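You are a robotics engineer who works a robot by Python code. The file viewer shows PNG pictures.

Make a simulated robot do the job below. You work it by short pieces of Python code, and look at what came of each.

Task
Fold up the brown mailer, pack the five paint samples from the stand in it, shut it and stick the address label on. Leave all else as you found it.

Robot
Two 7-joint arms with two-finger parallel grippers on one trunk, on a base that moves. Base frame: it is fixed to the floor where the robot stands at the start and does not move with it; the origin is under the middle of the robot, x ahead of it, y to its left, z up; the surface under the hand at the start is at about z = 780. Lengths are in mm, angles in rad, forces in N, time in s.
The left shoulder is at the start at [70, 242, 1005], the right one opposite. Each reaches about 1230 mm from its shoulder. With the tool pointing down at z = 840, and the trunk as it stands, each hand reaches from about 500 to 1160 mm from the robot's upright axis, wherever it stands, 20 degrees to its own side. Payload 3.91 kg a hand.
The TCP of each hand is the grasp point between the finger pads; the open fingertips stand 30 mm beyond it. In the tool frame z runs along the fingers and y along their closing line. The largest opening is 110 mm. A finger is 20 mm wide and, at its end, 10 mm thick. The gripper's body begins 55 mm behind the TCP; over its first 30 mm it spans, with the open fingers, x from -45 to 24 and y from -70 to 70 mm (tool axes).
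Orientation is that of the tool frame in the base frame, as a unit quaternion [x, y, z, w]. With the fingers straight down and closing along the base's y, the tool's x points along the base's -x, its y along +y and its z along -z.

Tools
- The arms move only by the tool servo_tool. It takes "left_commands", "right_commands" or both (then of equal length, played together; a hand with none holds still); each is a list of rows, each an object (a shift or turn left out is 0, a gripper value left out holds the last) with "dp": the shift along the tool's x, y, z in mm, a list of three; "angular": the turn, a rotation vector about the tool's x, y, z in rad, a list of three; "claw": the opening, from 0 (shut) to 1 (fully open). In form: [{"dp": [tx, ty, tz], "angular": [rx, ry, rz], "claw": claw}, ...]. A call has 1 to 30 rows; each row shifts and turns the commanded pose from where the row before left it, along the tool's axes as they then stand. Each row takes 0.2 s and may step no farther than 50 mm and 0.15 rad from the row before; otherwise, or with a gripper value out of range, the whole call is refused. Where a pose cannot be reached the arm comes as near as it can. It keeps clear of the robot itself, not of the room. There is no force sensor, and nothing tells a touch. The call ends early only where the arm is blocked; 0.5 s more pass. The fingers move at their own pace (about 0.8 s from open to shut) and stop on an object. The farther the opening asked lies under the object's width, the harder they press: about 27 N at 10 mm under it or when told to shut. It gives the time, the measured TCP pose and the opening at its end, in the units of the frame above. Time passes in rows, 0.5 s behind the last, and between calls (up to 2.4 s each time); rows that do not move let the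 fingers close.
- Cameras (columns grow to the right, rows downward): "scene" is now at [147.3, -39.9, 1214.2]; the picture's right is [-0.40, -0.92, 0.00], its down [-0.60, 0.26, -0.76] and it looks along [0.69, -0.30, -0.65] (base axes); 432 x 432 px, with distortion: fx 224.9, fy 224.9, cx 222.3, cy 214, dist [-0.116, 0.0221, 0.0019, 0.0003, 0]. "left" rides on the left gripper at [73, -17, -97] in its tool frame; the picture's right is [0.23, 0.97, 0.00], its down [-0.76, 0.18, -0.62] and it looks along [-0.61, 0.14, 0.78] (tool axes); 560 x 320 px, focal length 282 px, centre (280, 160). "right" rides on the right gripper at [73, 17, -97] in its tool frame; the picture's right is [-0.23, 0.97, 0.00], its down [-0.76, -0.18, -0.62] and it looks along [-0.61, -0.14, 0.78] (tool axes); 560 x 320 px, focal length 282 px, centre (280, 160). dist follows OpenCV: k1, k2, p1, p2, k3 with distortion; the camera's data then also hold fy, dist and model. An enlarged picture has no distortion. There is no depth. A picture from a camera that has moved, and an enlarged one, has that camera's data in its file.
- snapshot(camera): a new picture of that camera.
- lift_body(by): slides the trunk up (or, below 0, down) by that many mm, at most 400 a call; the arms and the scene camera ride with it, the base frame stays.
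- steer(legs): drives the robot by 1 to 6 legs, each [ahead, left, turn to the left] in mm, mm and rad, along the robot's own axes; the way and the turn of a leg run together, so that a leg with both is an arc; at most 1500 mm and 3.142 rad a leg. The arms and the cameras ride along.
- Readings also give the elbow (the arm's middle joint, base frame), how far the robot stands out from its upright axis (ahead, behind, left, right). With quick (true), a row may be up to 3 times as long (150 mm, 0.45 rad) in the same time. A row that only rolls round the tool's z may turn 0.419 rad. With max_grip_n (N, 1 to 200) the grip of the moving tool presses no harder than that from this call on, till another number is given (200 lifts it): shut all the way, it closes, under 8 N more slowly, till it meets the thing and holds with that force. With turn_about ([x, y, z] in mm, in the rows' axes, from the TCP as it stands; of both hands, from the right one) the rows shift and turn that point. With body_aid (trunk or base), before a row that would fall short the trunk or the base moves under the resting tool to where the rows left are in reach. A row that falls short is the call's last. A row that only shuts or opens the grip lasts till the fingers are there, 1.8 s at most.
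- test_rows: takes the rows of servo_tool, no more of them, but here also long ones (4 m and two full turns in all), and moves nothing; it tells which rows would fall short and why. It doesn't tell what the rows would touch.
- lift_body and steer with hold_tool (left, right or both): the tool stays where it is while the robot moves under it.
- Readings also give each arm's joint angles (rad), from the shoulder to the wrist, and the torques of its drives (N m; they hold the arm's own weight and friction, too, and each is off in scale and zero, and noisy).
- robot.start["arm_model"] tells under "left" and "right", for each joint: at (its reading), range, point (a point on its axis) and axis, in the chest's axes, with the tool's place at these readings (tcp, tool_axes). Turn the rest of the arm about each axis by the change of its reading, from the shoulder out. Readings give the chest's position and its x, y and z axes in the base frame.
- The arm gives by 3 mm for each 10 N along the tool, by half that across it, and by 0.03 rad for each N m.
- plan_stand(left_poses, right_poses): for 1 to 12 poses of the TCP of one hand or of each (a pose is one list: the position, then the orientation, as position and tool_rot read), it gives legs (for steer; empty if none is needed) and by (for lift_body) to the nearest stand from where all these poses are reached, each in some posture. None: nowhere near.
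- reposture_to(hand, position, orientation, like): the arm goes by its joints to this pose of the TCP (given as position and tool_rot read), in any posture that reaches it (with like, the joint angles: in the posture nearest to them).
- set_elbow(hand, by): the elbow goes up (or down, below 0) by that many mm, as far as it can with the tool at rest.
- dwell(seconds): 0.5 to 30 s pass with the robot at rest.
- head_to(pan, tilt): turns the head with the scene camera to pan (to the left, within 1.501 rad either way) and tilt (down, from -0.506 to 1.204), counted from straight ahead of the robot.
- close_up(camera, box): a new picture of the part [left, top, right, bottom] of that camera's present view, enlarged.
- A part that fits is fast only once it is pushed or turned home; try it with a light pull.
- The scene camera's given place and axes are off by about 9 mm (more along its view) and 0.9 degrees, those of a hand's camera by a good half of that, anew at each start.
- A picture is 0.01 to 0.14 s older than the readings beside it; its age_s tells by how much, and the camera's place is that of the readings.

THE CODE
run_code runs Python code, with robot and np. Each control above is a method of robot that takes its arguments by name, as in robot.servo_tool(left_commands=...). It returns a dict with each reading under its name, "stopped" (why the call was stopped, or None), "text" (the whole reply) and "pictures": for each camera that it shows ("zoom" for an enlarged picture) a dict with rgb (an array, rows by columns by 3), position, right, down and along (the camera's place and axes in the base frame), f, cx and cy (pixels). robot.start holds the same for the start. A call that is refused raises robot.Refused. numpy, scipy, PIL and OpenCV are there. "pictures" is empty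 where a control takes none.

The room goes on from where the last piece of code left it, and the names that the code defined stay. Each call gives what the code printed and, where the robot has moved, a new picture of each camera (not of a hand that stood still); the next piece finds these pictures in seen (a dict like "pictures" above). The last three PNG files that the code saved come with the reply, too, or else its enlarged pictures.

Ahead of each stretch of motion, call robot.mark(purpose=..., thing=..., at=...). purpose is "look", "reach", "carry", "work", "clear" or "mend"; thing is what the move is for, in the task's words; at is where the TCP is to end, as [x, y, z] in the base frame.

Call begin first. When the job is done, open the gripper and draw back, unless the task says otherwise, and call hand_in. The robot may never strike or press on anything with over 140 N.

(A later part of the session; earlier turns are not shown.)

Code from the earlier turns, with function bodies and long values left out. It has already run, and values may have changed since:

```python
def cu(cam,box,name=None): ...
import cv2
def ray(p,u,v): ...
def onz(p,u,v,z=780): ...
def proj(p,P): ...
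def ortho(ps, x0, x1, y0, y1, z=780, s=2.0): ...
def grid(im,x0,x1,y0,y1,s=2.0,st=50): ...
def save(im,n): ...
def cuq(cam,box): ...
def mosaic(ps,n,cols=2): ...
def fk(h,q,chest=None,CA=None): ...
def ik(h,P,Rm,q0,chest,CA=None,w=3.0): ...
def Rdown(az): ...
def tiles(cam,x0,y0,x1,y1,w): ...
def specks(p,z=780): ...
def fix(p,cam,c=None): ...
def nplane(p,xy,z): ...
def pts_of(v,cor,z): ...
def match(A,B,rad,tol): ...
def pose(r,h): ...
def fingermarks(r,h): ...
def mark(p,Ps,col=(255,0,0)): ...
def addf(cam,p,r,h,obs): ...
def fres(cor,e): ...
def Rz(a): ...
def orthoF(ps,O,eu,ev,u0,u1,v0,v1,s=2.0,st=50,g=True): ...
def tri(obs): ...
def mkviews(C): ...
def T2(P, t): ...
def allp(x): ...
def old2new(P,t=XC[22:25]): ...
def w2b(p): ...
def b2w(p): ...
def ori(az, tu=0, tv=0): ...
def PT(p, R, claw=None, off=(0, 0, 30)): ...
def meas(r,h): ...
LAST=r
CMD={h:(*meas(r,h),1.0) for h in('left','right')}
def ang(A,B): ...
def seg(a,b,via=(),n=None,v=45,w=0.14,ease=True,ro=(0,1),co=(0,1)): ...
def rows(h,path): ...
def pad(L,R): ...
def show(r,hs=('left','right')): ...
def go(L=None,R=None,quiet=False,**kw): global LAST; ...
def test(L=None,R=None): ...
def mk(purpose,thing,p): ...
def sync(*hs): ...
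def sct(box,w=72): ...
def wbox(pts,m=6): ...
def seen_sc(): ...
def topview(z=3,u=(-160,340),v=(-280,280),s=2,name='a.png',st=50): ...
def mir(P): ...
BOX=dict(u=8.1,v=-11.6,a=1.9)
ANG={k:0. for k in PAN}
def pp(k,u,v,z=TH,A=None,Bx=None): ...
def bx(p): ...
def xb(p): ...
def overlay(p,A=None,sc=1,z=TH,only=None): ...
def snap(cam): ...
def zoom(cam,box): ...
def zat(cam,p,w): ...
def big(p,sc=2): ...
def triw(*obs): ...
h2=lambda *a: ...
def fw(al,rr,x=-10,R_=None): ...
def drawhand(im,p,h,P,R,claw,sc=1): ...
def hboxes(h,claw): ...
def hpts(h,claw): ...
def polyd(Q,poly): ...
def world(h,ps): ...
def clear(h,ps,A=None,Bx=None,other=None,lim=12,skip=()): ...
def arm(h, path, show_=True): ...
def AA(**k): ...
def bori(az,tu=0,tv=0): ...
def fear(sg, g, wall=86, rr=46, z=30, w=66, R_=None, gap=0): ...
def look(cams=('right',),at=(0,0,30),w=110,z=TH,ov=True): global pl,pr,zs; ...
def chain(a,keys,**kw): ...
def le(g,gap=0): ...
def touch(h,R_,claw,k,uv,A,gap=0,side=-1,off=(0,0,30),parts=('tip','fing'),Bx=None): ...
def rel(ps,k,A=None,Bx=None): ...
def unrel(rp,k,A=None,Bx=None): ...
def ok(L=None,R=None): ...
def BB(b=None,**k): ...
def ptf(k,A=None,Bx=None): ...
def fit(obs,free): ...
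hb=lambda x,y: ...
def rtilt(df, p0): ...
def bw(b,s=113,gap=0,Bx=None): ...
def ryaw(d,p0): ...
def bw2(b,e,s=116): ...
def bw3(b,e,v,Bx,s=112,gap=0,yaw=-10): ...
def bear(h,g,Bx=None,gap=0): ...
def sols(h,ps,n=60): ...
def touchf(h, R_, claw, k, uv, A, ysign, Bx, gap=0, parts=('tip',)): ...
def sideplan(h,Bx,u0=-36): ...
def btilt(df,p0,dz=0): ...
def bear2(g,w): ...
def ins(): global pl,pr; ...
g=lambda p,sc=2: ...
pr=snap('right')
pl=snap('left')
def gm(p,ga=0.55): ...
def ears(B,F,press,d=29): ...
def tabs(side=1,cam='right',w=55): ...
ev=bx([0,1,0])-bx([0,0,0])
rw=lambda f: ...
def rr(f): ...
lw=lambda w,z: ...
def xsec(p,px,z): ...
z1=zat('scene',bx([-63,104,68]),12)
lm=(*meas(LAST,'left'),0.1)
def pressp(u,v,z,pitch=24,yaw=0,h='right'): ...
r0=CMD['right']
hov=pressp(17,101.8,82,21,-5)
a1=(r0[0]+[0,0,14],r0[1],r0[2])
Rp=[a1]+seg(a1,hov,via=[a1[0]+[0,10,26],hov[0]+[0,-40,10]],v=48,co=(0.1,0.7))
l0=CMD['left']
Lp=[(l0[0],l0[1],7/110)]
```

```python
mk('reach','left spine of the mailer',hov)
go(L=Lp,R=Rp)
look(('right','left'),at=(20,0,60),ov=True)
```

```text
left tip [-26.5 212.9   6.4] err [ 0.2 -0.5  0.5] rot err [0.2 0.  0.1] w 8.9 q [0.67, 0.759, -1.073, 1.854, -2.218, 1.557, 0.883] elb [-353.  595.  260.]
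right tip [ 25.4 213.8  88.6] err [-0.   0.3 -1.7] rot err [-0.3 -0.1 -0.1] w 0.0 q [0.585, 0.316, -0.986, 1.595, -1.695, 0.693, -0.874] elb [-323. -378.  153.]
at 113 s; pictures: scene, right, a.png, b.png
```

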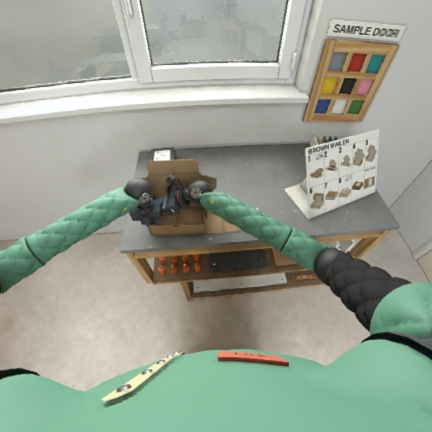

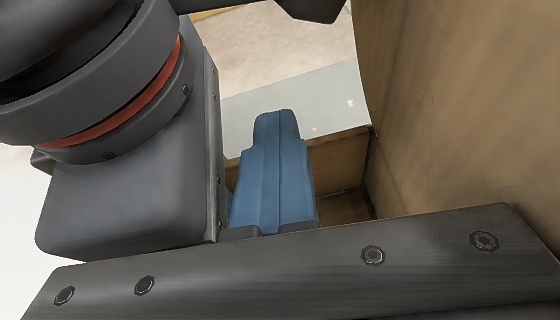

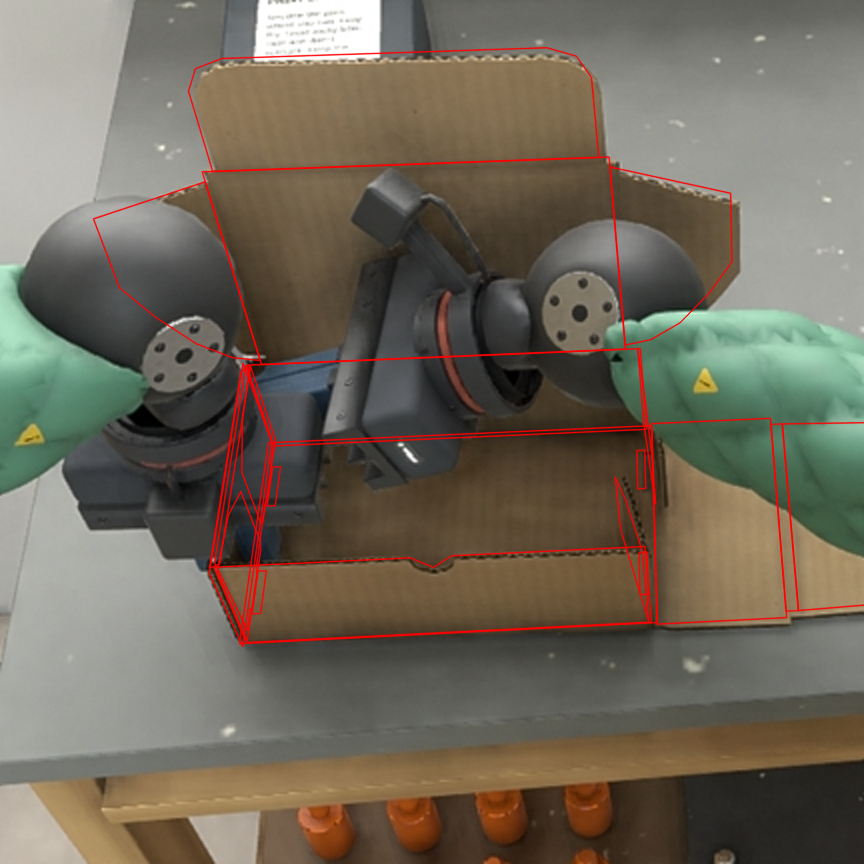

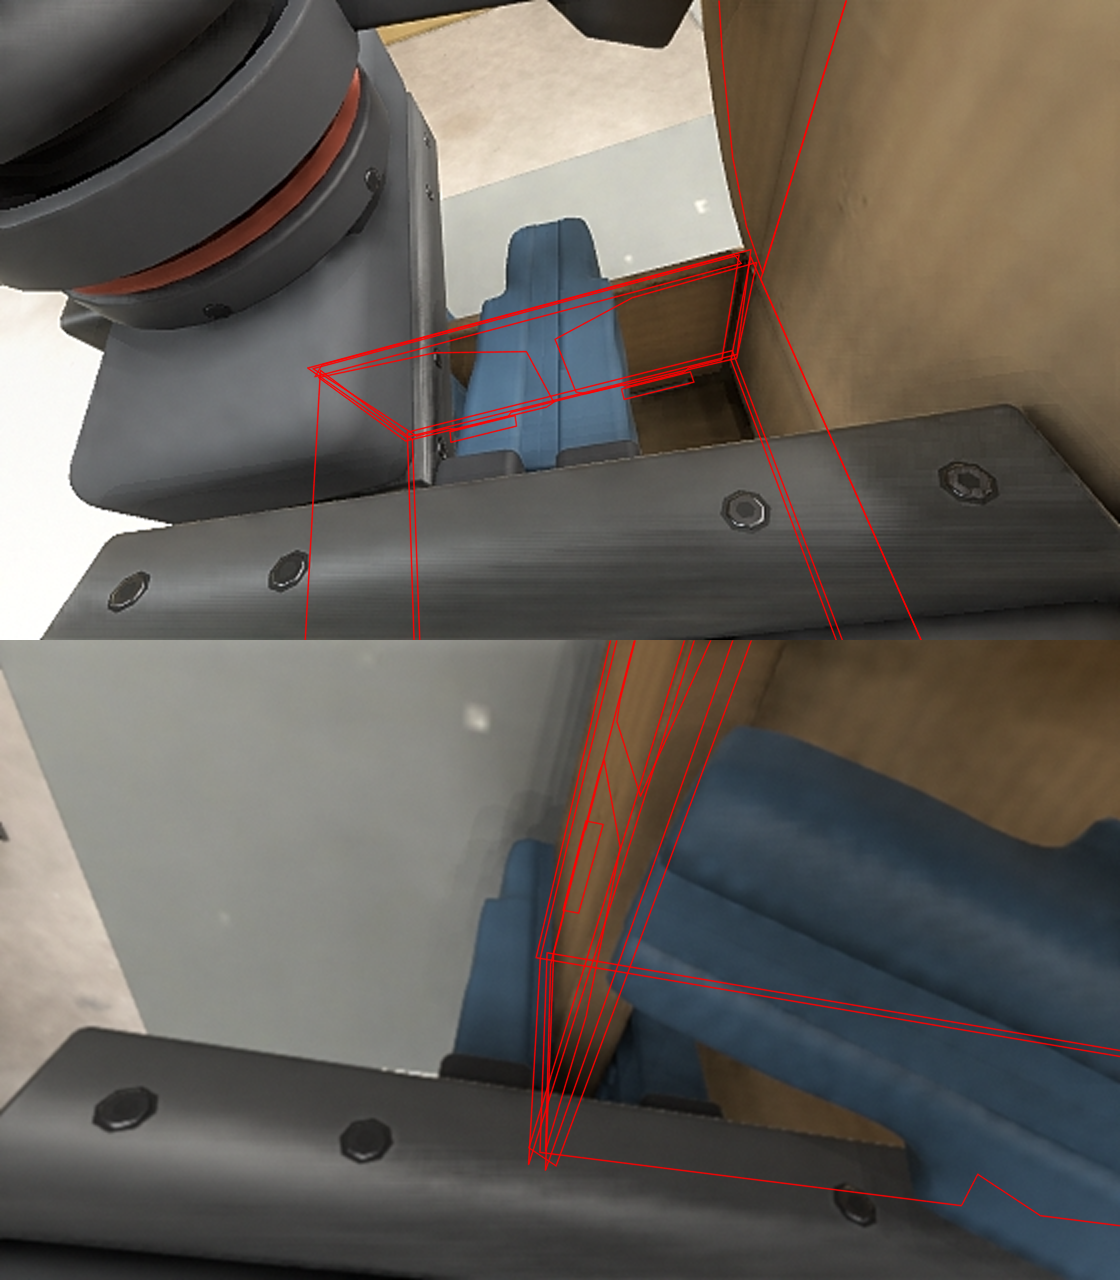

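```python
m=meas(LAST,'right')
im=big({'rgb':gm(pl,0.7)})
def dl(im,p,P,col=(255,0,0),sc=2):
    uv=proj(p,np.array([w2b(x) for x in P]))*sc-.5; cv2.polylines(im,[(uv*16).astype(np.int32)],False,col,1,cv2.LINE_AA,4)
T_=lambda q:m[0]+m[1]@np.array(q,float)
dl(im,pl,[T_([10,0,0]),T_([10,0,30]),T_([-10,0,30]),T_([-10,0,0])])
dl(im,pl,[T_([10,10,0]),T_([10,10,30]),T_([10,-10,30]),T_([10,-10,0])],(0,255,0))
dl(im,pl,[T_([-10,10,0]),T_([-10,10,30]),T_([-10,-10,30]),T_([-10,-10,0])],(255,255,0))
save(im,'a.png')
print('lowest',xb(T_([-7,0,27])-[0,0,3]))
print('inner edge',xsec(pl,hb(783,640),73.5),xsec(pl,hb(600,1090),73.5),'bottom',xsec(pl,hb(607,640),0.5),xsec(pl,hb(560,830),0.5))
z1=zat('right',bx([45,101,35]),150); save(big({'rgb':gm(z1)}),'b.png')
```

```text
lowest [ 17.01 102.04  80.17]
inner edge [31.04 99.45 73.5 ] [-36.36  99.78  73.5 ] bottom [ 17.42 108.5    0.5 ] [-26.28 109.28   0.5 ]
at 113 s; pictures: a.png, b.png
```

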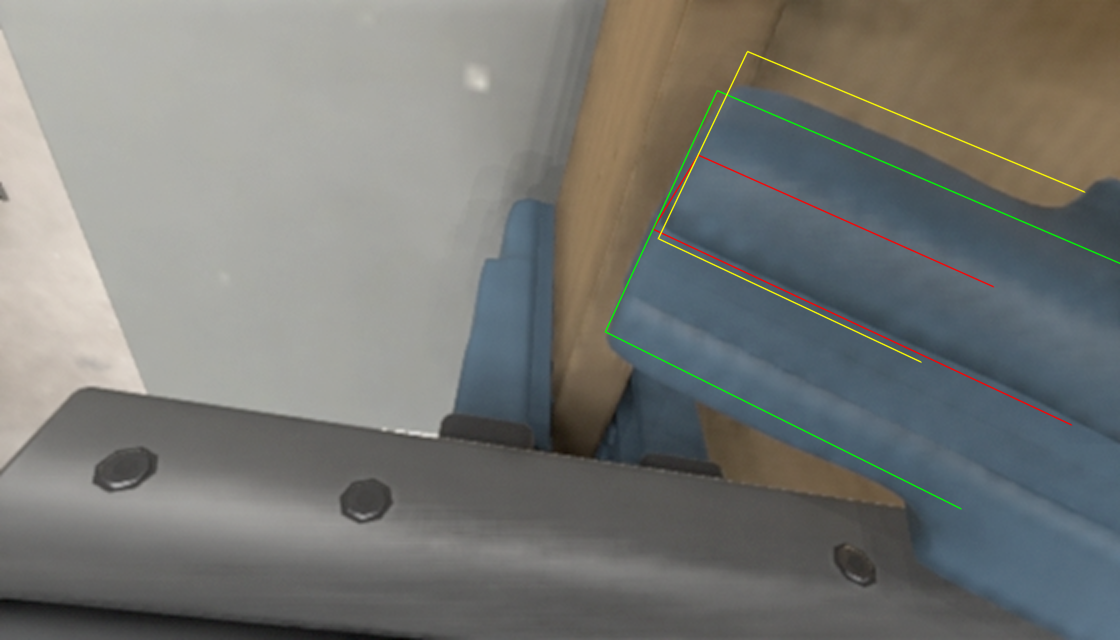

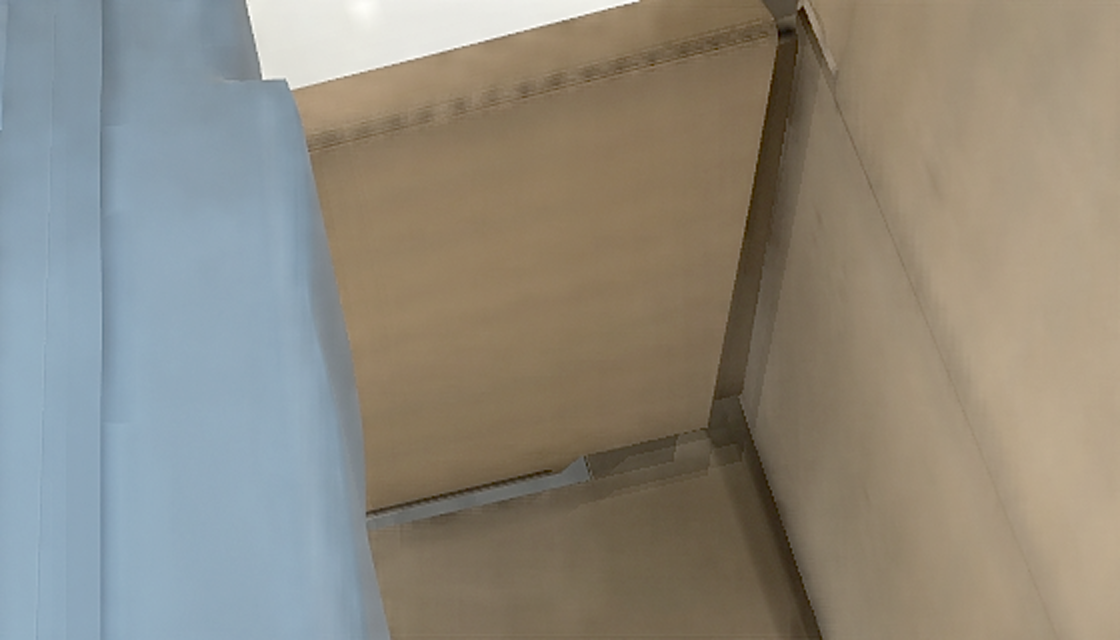

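```python
Rp=[pressp(17,101.5,z,21,-5) for z in(77,74,71.5,69.5,68,68,68,68,68)]
l0=CMD['left']; Lp=[l0]*2+[(l0[0],l0[1],10.4/110)]*7
mk('work','left spine of the mailer (press tabs home)',Rp[-1])
if ok(Lp,Rp): go(L=Lp,R=Rp)
z1=zat('right',bx([45,101,35]),150); save(big({'rgb':gm(z1)}),'b.png')
z1=zat('scene',bx([-63,104,68]),12); save(cv2.resize(gm(z1,0.7),None,fx=2,fy=2,interpolation=cv2.INTER_CUBIC),'a.png')
```

```text
9 rows: every row is in reach
left tip [-26.2 213.3   6.2] err [0.5 0.1 0.3] rot err [0.  0.  0.2] w 10.1 q [0.668, 0.759, -1.072, 1.847, -2.215, 1.552, 0.878] elb [-356.  594.  260.]
right tip [ 26.8 216.1  81.3] err [1.2 2.8 4.6] rot err [ 0.4 -0.2 -0.1] w 0.0 q [0.574, 0.307, -0.977, 1.573, -1.66, 0.686, -0.927] elb [-328. -374.  144.]
at 115 s; pictures: scene, right, b.png, a.png
```

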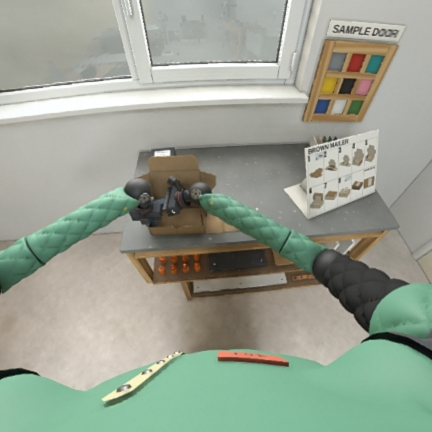

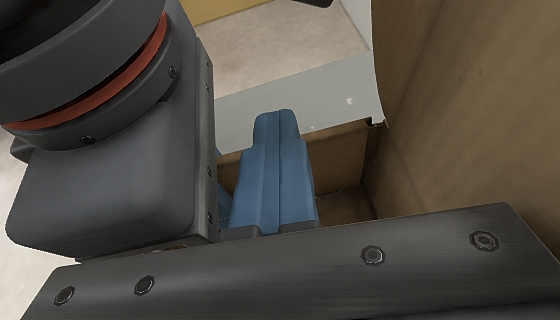

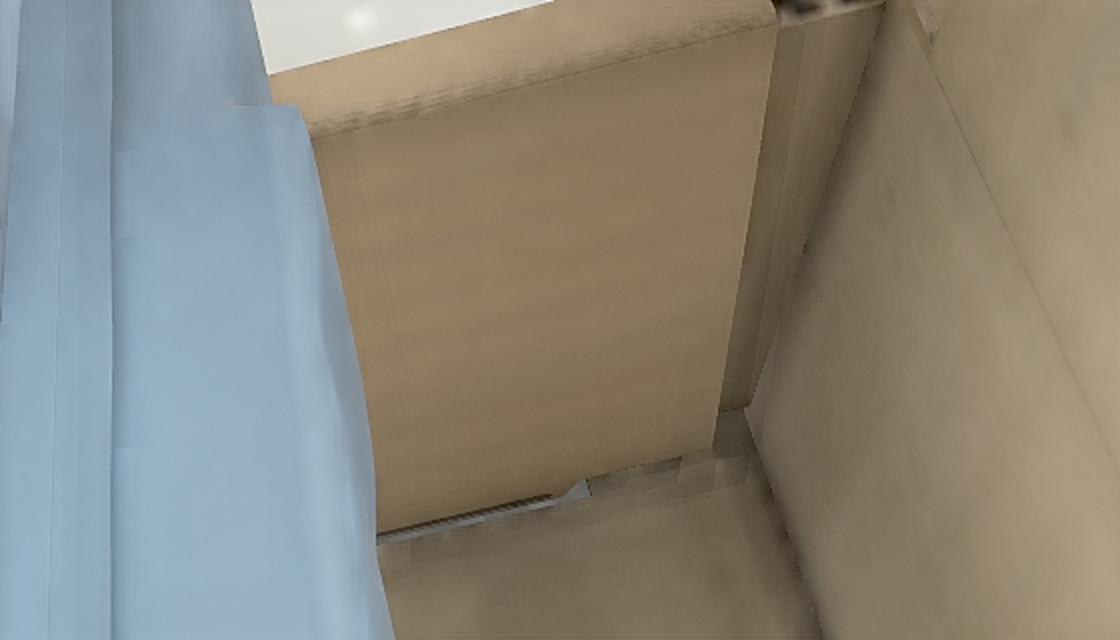

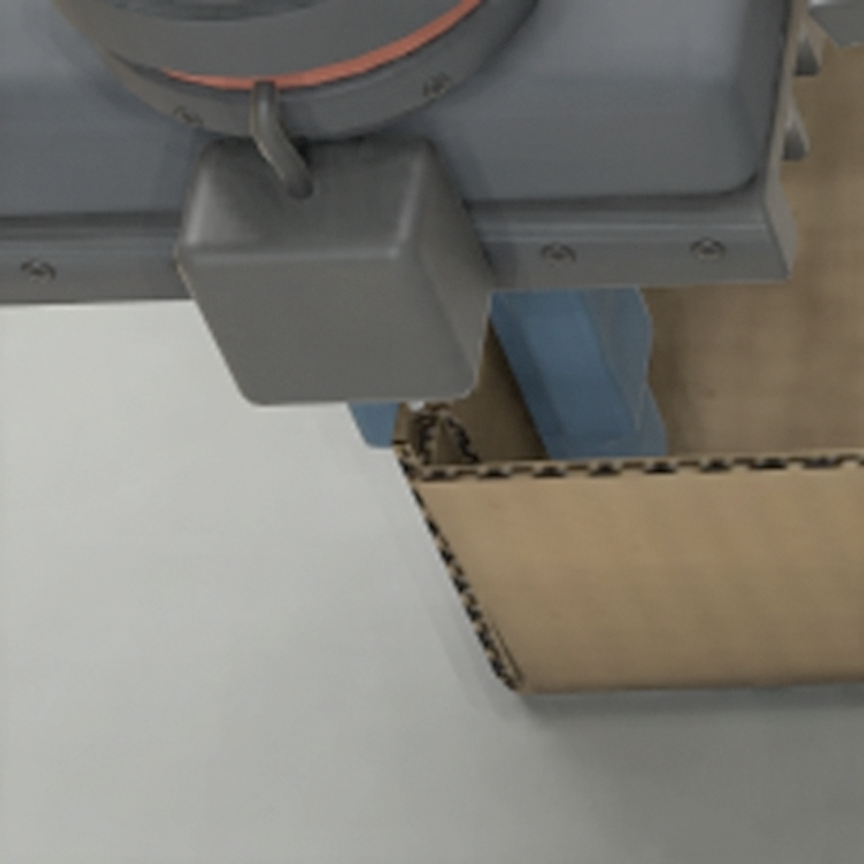

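```python
z1=zat('scene',w2b(meas(LAST,'left')[0])*0+meas(LAST,'left')[0]+[0,0,60],36)
m=meas(LAST,'left'); T_=lambda q:m[0]+m[1]@np.array(q,float)
im=big({'rgb':gm(z1,0.7)})
for zz_ in(-55,-85):
    dl(im,z1,[T_([-20,15,zz_]),T_([-45,15,zz_]),T_([-45,-15,zz_]),T_([-20,-15,zz_])])
dl(im,z1,[T_([-20,55,-55]),T_([-20,-55,-55])],(0,255,0))
save(im,'a.png')
zs=zat('scene',bx([20,0,60]),110); save(overlay(zs,sc=2),'b.png')
```

```text
at 115 s; pictures: a.png, b.png
```

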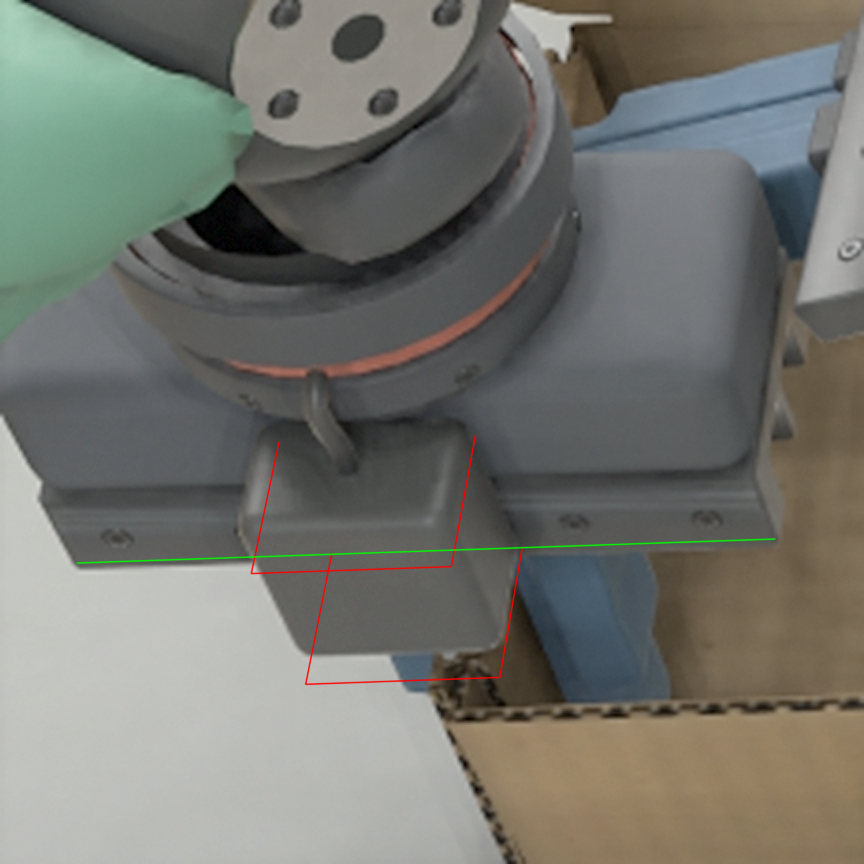

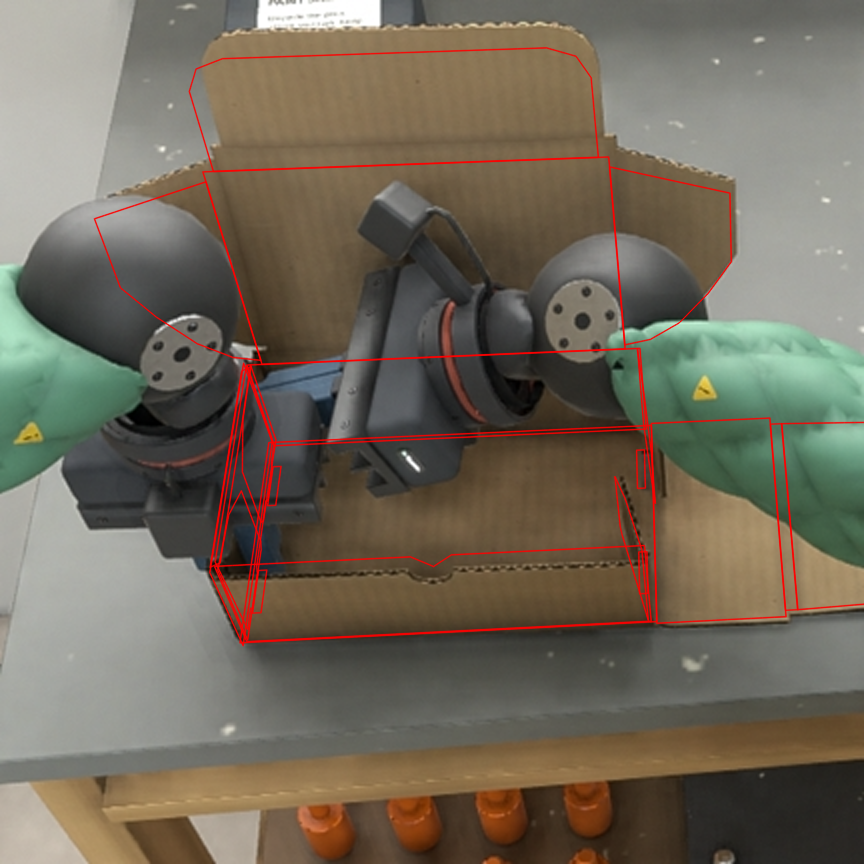

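```python
z1=zat('scene',bx([0,-105,40]),36); save(big({'rgb':gm(z1,0.8)}),'a.png')
obs=[(zs,'F',(-134,105,1.5),h2(218,579)),(zs,'F',(-134,-105,1.5),h2(652,566)),(zs,'Or',(-67.5,-176,3),h2(789,621)),
(zs,'Dr',(236,-155.5,3),h2(736,180)),(zs,'L',(262,97,3),h2(211,146)),(zs,'L',(262,-97,3),h2(617,135)),(zs,'F',(-66.5,105,0),h2(243,639)),(zs,'Fer',(-117,-166.5,1.5),h2(622,478))]
ANG['B']=81.5
fit(obs,['u','v','a','F','L','Fer'])
save(overlay(z1,sc=2),'b.png')
```

```text
{'u': 4.9, 'v': 105.1, 'a': -3.2, 'F': 83.4, 'L': -0.1, 'Fer': 102.1} res [-1.8  0.4 -2.7 -0.6 -0.6 -0.8 -0.1 -1.3  2.7  0.7 -0.4  1.3  2.9  1.3  0.   0. ]
at 115 s; pictures: a.png, b.png
```

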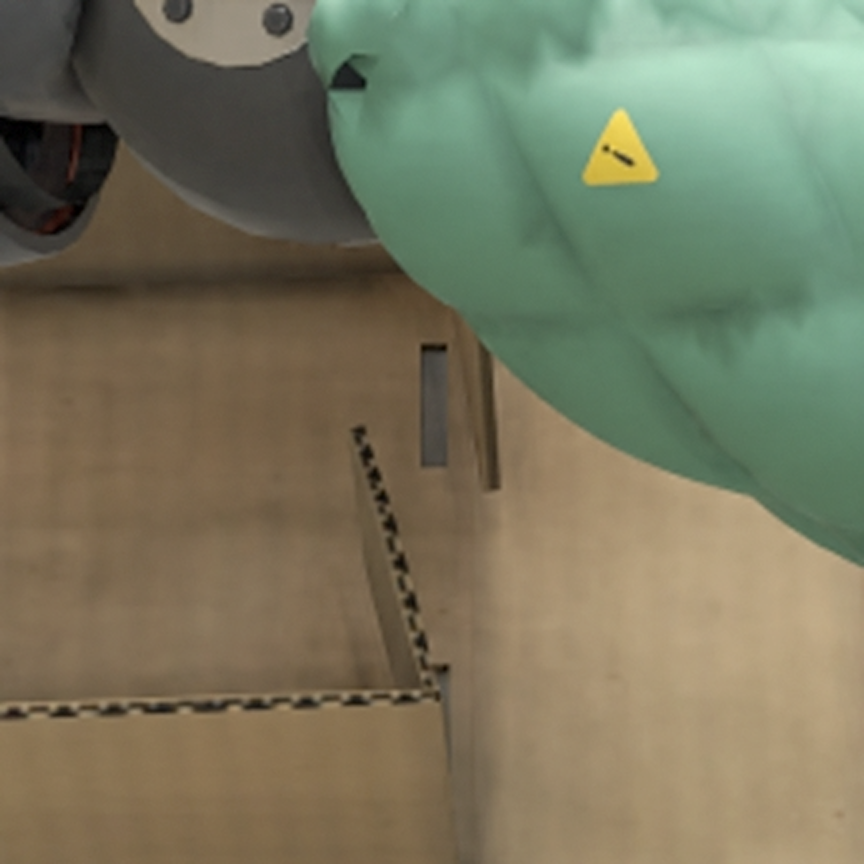

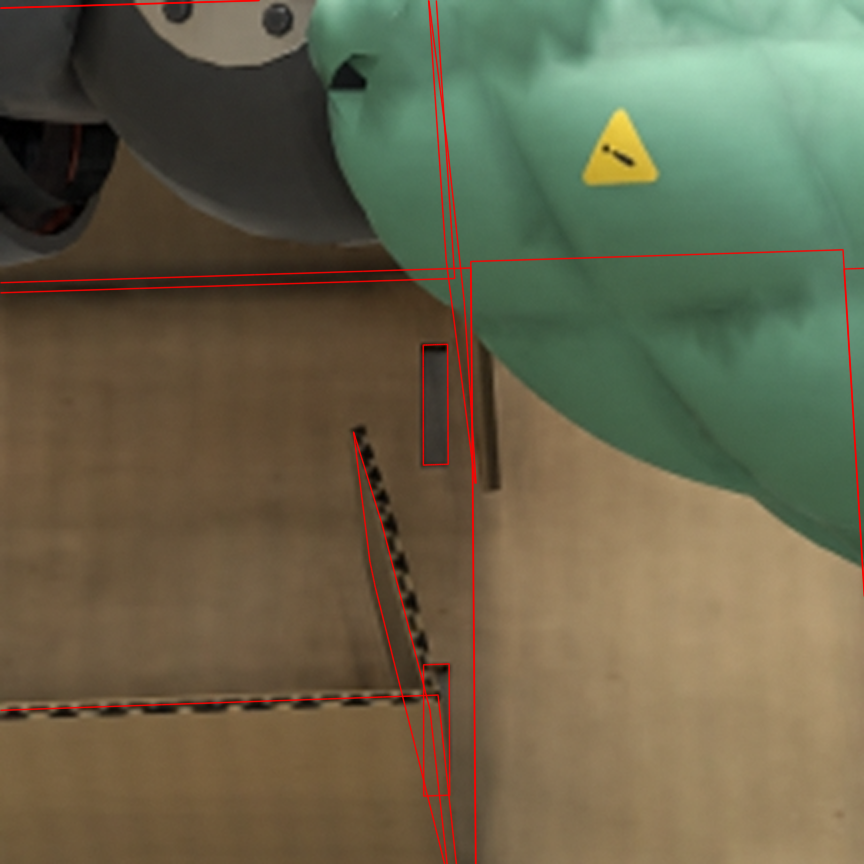

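```python
BOX.update(u=3.7,v=106.8,a=-3.2); ANG.update(Ber=82,Fer=102,F=83.4,B=81.5,L=-1)
def ears(B,F,press,d=27):
    A=AA(B=B,F=F)
    Pb=pp('Ber',66+63.5,-105-d,1.5,A); Pf=pp('Fer',-66.5-64,-105-d,1.5,A)
    y=(Pb-Pf); w=np.linalg.norm(y)-10; y/=np.linalg.norm(y)
    z=np.array([0,np.cos(np.radians(20)),-np.sin(np.radians(20))]); z-=y*(z@y); z/=np.linalg.norm(z)
    R_=np.stack([np.cross(y,z),y,z],1)
    return PT((Pb+Pf)/2-[0,0,press],R_,w/110,off=(-10,0,16)),A
r0=CMD['right']; lm=(*meas(LAST,'left'),0.1)
a1=(r0[0]+[0,-3,16],r0[1],0.); e0=ears(81.5,83.4,-5)[0]
RpA=[a1]+seg(a1,e0,via=[a1[0]+[0,-50,14],e0[0]+[0,10,30]],v=48,co=(0.25,0.8))+[ears(81.5,83.4,0.5)[0]]
for ps in RpA: print((ps[0]+ps[1][:,2]*30).round(),round(ps[2]*110),clear('right',ps,ANG,BOX,other=lm))
def palm(h,zb,w,vout=109.5,t=32,ub=-45,Bx=None):
    # tilted straddle: block corner at (ub, zb); outer pad at |v|=vout
    sg=1 if h=='left' else -1; Bx=Bx or BOX
    R_=Rz(np.radians(Bx['a']))@ori(0,t,0); R0,t0=ptf('base',None,Bx)
    return PT(R0@[ub,sg*(vout-w/2),zb]+t0,R_,w/110,off=(-44,0,-61.5))
l0=CMD['left']
k1=palm('left',79,22,111); 
LpB=seg(l0,k1,n=5,co=(0,0.4),ease=False)
AU=AA(B=89,F=91,Sl=60,Il=110)
for ps in LpB+[palm('left',71,10.2)]: print(xb(ps[0]+ps[1][:,2]*30).round(),round(ps[2]*110),clear('left',ps,AU,BOX,other=e0))
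print(ok(LpB,None))
```

```text
[ 25. 210.  92.] 0 {'Sl': ('tip', 9.1), 'Il': ('tip', 9.1), 'hand': ('fing/body', 9)}
[ 24. 180.  98.] 0 {'hand': ('fing/body', 11)}
[ 18. 134. 102.] 21 {'hand': ('tip/body', 17)}
[ 12.  89. 101.] 58 {}
[ 4. 44. 94.] 87 {}
[ 1. 19. 78.] 87 {'Fer': ('tip', 2.6), 'Ber': ('tip', 3.2)}
[ 1. 19. 72.] 87 {'Fer': ('tip', -1.3), 'Ber': ('tip', -1.2)}
[-21. 104.   9.] 16 {'base': ('tip', 5.0), 'L': ('cam', 7.2), 'Fel': ('tip', 5.5), 'Dl': ('cam', 4.2), 'Ol': ('tip', 2.5), 'Sl': ('fing', 2.5), 'Il': ('tip', -1.4), 'table': ('tip', 7.8)}
[ -5. 103.  12.] 22 {'base': ('tip', 7.3), 'L': ('cam', 6.1), 'Fel': ('tip', 7.3), 'Bel': ('tip', 7.3), 'Dl': ('cam', 3.6), 'Ol': ('tip', 4.3), 'Sl': ('fing', 4.3), 'Il': ('tip', -1.4), 'table': ('tip', 10.1)}
[ 10. 102.  16.] 22 {'base': ('tip', 10.0), 'L': ('cam', 5.7), 'Fel': ('fing', 6.4), 'Bel': ('tip', 6.4), 'Dl': ('cam', 3.8), 'Ol': ('tip', 3.4), 'Sl': ('fing', 3.4), 'Il': ('tip', -0.4)}
[ 26. 101.  20.] 22 {'L': ('cam', 6.0), 'Fel': ('fing', 6.5), 'Bel': ('tip', 5.5), 'Dl': ('cam', 4.9), 'Ol': ('tip', 2.5), 'Sl': ('fing', 2.5), 'Il': ('tip', 1.0)}
[ 41. 100.  25.] 22 {'L': ('cam', 7.0), 'Bel': ('tip', 4.6), 'Dl': ('cam', 6.5), 'Ol': ('tip', 1.6), 'Sl': ('fing', 1.6), 'Il': ('tip', 2.5)}
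[ 41. 104.  17.] 10 {'base': ('tip', 8.6), 'L': ('cam', 9.2), 'Fel': ('fing', 9.5), 'Bel': ('tip', 2.9), 'Dl': ('cam', 6.2), 'Ol': ('fing', -0.1), 'Sl': ('fing', -0.0), 'Il': ('fing', -1.4), 'table': ('tip', 11.4)}
5 rows: every row is in reach
True
at 115 s; pictures: scene
```

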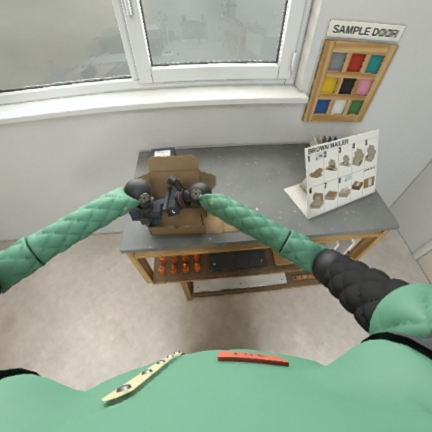

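```python
mk('mend','right ears of the mailer (hold the walls upright)',RpA[-1])
if ok(None,RpA): go(R=RpA)
look(('right',),at=(20,0,60),ov=True)
```

```text
7 rows: every row is in reach
left tip [-27.3 212.    5.8] err [-0.6 -1.2 -0.1] rot err [0.  0.  0.2] w 10.4 q [0.668, 0.763, -1.07, 1.85, -2.213, 1.552, 0.878] elb [-356.  595.  259.]
right tip [ 3.4 20.4 73.2] err [2.3 1.  1. ] rot err [ 0.1  0.2 -0.1] w 87.1 q [0.436, 0.583, -0.829, 1.733, -1.447, 0.747, -1.1] elb [-412. -514.  162.]
at 116 s; pictures: scene, right, a.png, b.png
```

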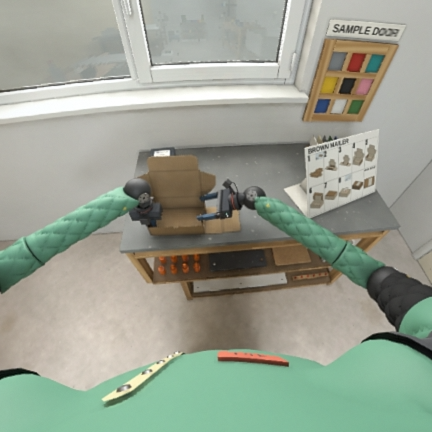

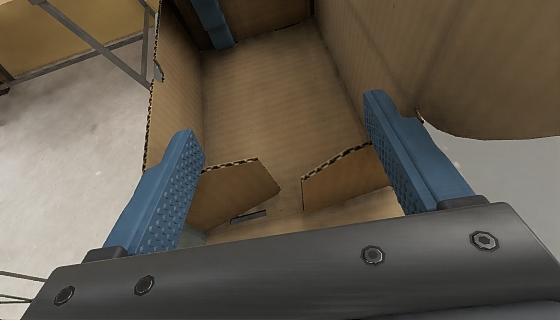

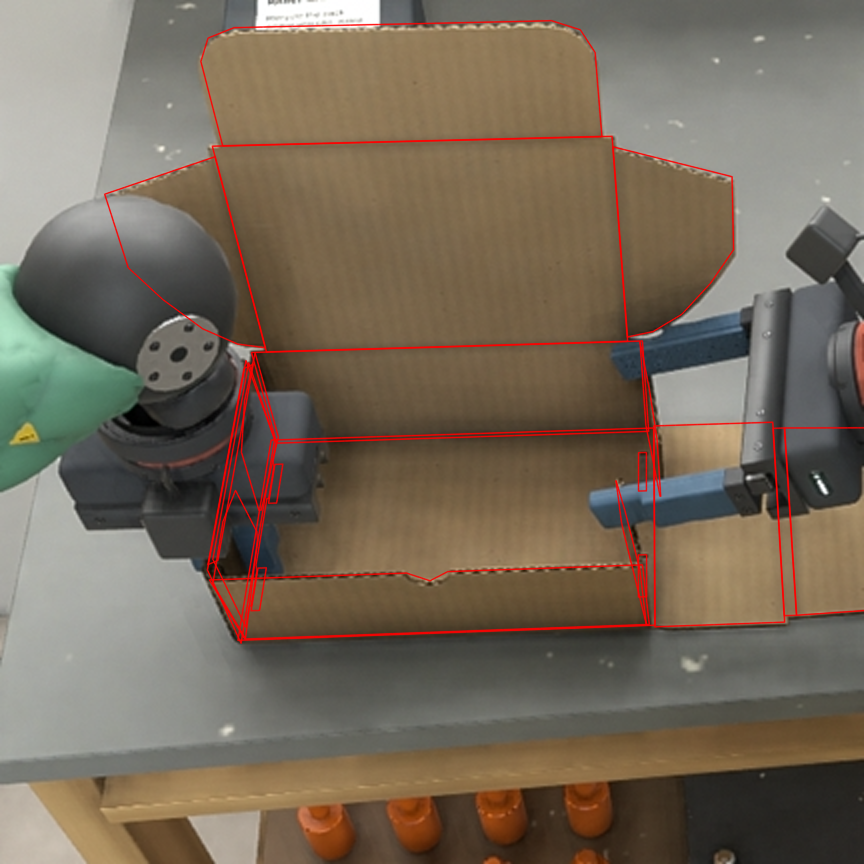

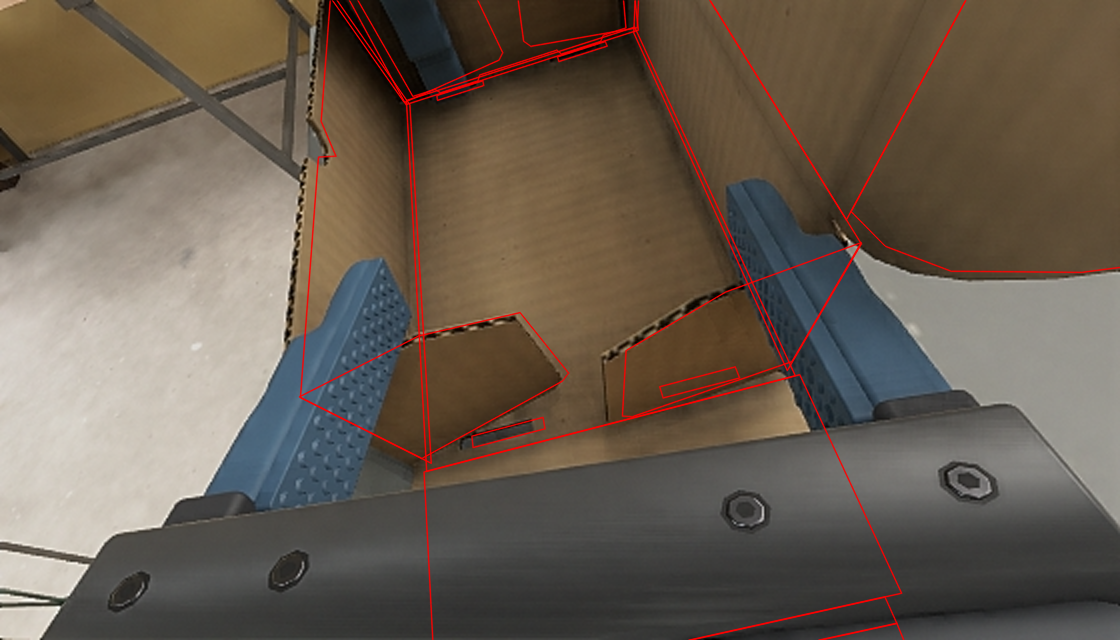

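```python
l0=CMD['left']
k1=palm('left',79,22,110.5)
S=seg(l0,k1,n=5,ease=False); LpB=[]
v0=xb(l0[0]+l0[1][:,2]*30)[1]
for i,ps in enumerate([l0]+S):
    w=[19,22,22,22,22,22][i]; vnow=xb(ps[0]+ps[1][:,2]*30)[1]; ev=bx([0,1,0])-bx([0,0,0])
    LpB.append((ps[0]+ev*(110.5-w/2-vnow),ps[1],w/110))
RpB=[CMD['right']]+[ears(*k)[0] for k in[(83.5,85,1.5),(86.5,87,2),(89,89,2.5),(90.5,90,2.5)]]
mk('work','left side wall of the mailer (tabs into slots)',LpB[-1])
if ok(LpB,RpB): go(L=LpB,R=RpB)
look(('right','left'),at=(20,0,60),ov=False)
```

```text
6 rows: every row is in reach
left tip [ 52.5 202.8  26.7] err [ 2.5 -1.   1.9] rot err [ 0.1 -0.1 -0.3] w 21.9 q [0.609, 0.78, -1.065, 1.911, -2.717, 1.22, 0.998] elb [-372.  603.  249.]
right tip [ 2.9 17.9 69. ] err [ 2.8 -1.5  1.9] rot err [ 0.   0.1 -0.1] w 68.2 q [0.429, 0.586, -0.833, 1.738, -1.463, 0.728, -1.075] elb [-414. -519.  162.]
at 118 s; pictures: scene, right, left, a.png, b.png
```

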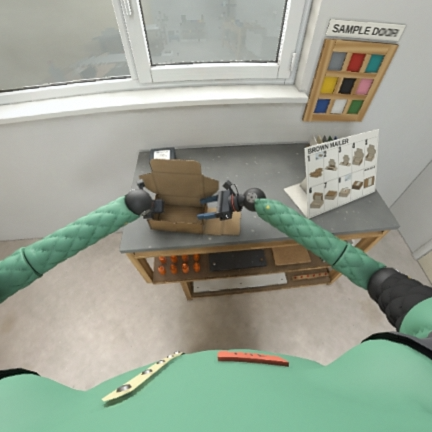

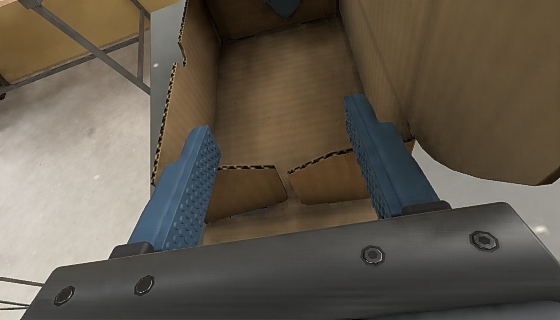

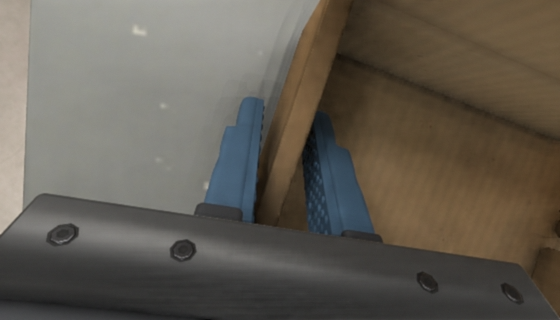

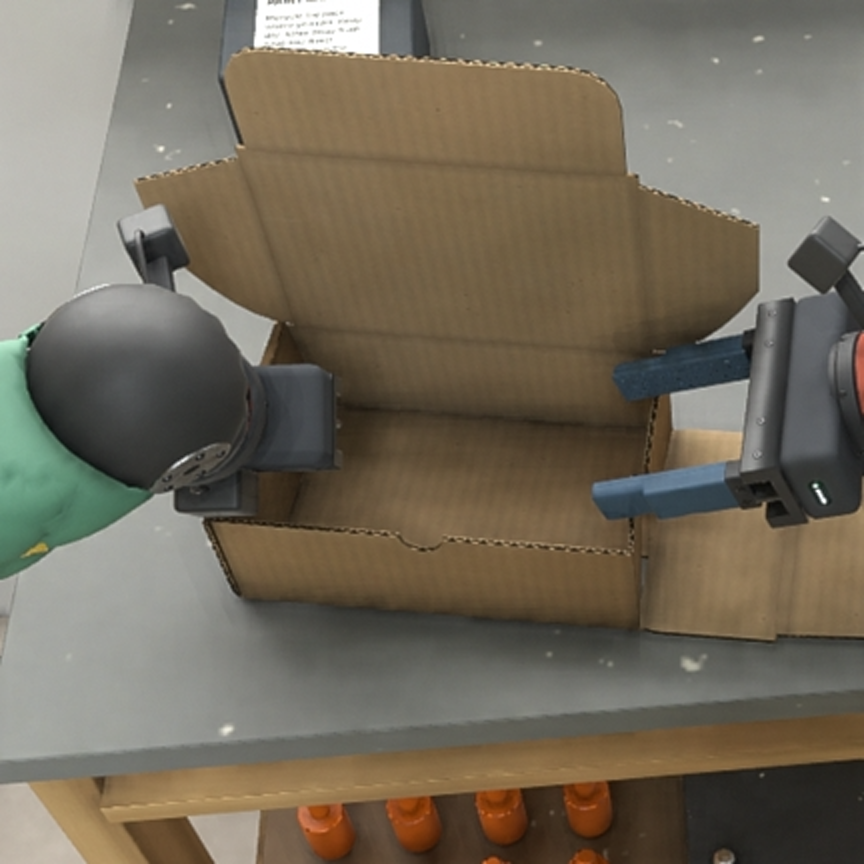

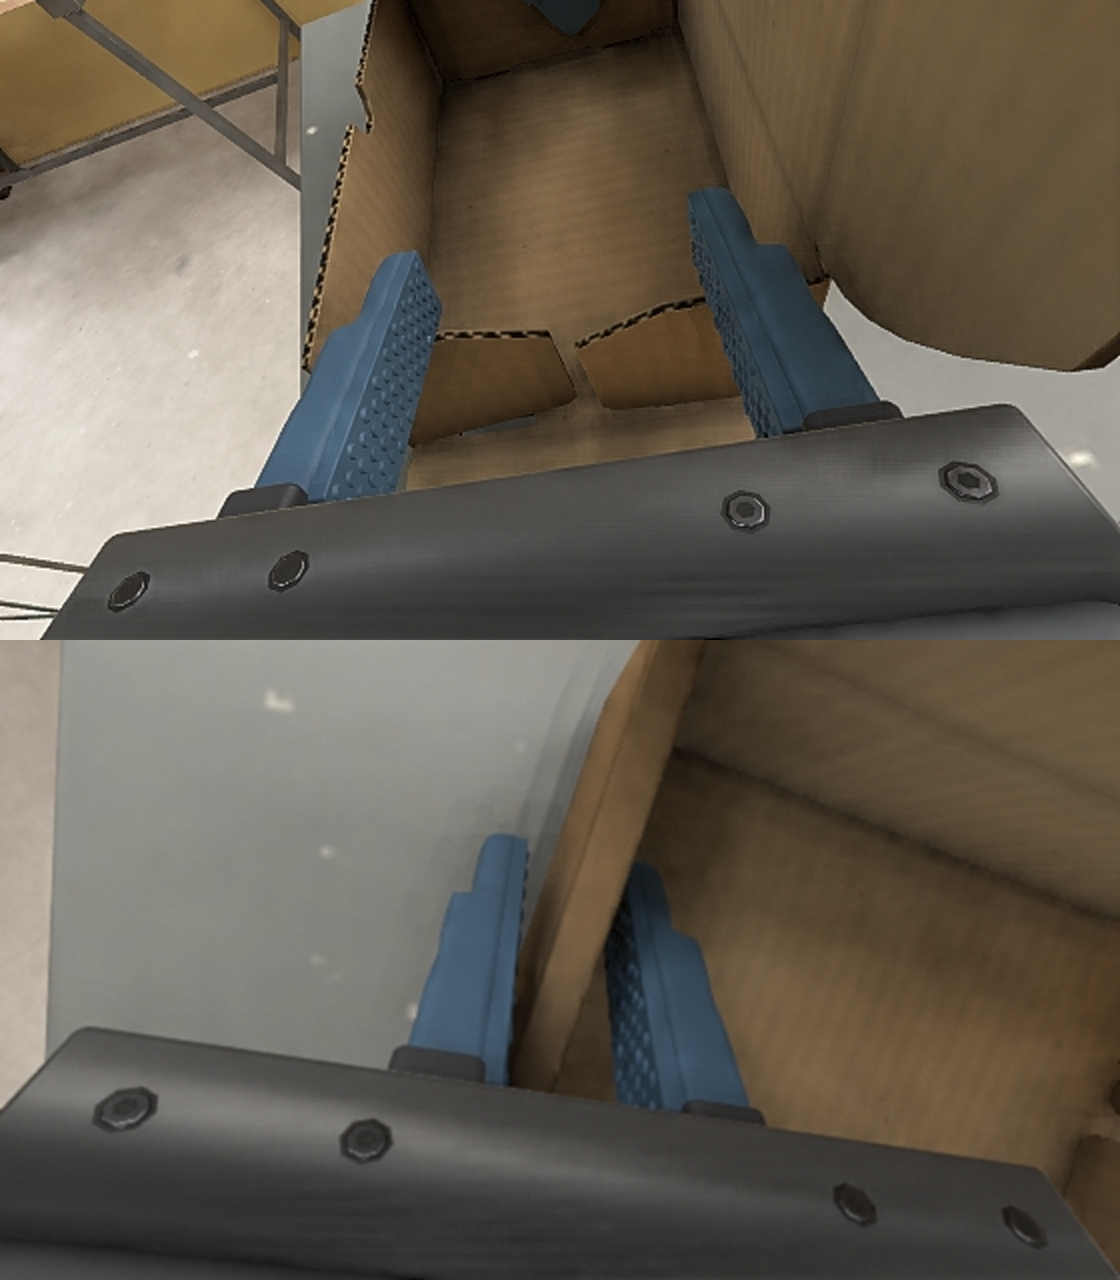

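```python
obs=[(zs,'F',(-134,105,1.5),h2(213,523)),(zs,'F',(-134,-105,1.5),h2(630,553)),(zs,'Or',(-67.5,-176,3),h2(775,639)),
(zs,'Dr',(236,-155.5,3),h2(759,226)),(zs,'Dl',(236,155.5,3),h2(136,182)),(zs,'L',(262,97,3),h2(237,147)),(zs,'L',(262,-97,3),h2(638,176)),(zs,'F',(-66.5,105,0),h2(242,596)),(zs,'F',(-66.5,-105,0),h2(637,628)),(zs,'B',(133,105,1.5),h2(279,322)),(zs,'Or',(67.5,-108,3),h2(673,430)),
(pr,'B',(133,-105,1.5),h2(829,279)),(pr,'F',(-134,-105,1.5),h2(307,367)),(pr,'Fer',(-117,-166.5,1.5),h2(549,333)),(pr,'Ber',(116,-166.5,1.5),h2(577,347)),(pr,'Ber',(73,-166.5,0),h2(603,406)),(pr,'F',(-125,0,1.5),h2(368,128))]
fit(obs,['u','v','a','F','B','L','Fer','Ber','z'])
BOX['z']=0
look(('right','left'),at=(20,0,60))
m=meas(LAST,'left'); print(xb(m[0]+m[1][:,2]*30), xb(m[0]+m[1]@[-44,0,-61.5]))
print('outer bottom',xsec(pl,hb(604,706),0.5),xsec(pl,hb(530,905),0.5),'inner edge',xsec(pl,hb(703,650),73.5),xsec(pl,hb(553,1090),73.5))
```

```text
{'u': 14.2, 'v': 100.9, 'a': -11.2, 'F': 90.2, 'B': 91.7, 'L': -2.6, 'Fer': 95.2, 'Ber': 91.6, 'z': 2.4} res [-0.7 -0.7  0.6  1.4 -0.5  1.   0.5 -0.8 -0.3 -0.7  0.8  0.8 -0.1  0.6  0.7  1.5  0.7  2.1  1.5  3.4  2.4 -0.6  0.8 -2.4 -0.5 -2.   0.  -0.   1.  -0.7  2.2
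  0.4  0.2 -4.1]
[ 17.7  107.42  26.69] [-67.4   95.66  80.8 ]
outer bottom [ 66.86 110.7    0.5 ] [  5.49 112.71   0.5 ] inner edge [ 55.1  103.59  73.5 ] [-23.72 103.08  73.5 ]
at 118 s; pictures: a.png, b.png
```

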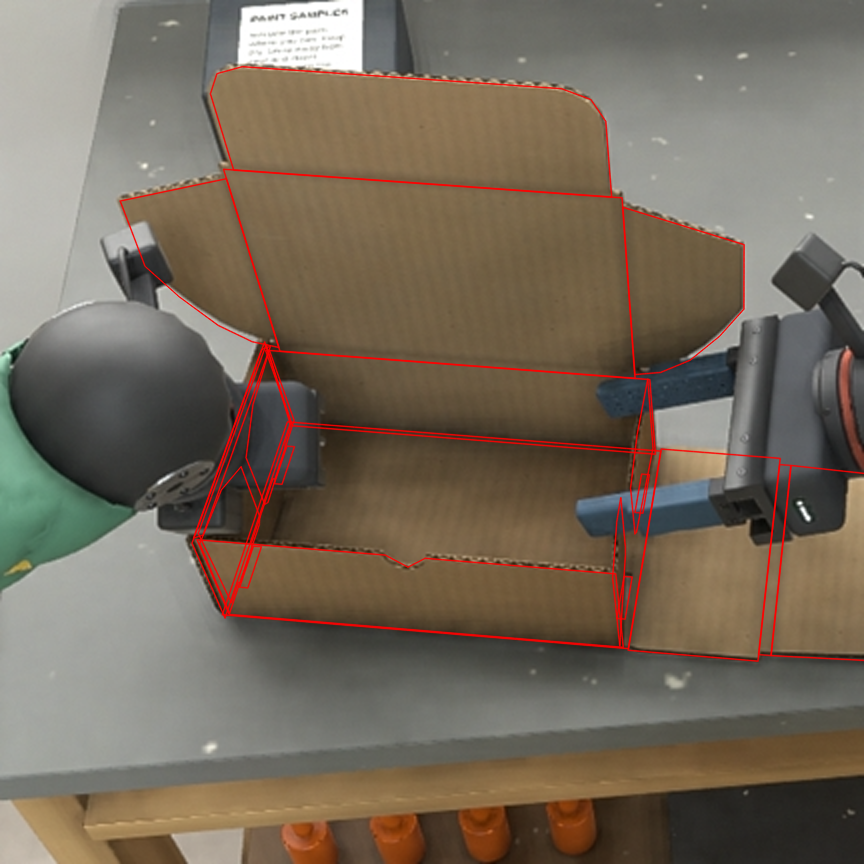

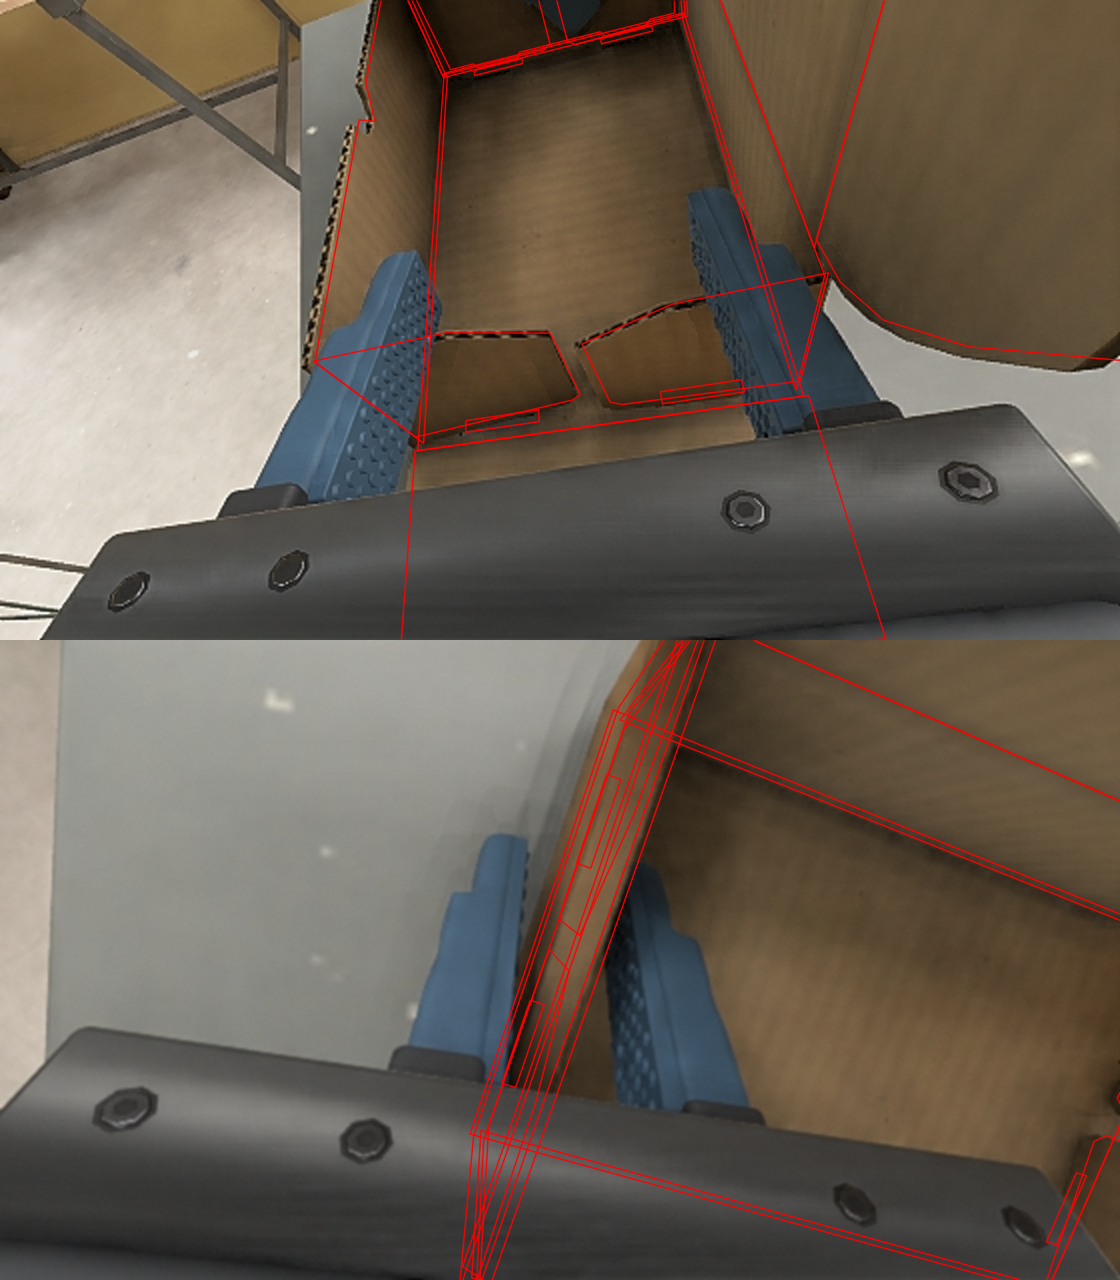

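```python
save(tabs(w=70),'c.png')
```

```text
at 118 s; pictures: c.png
```

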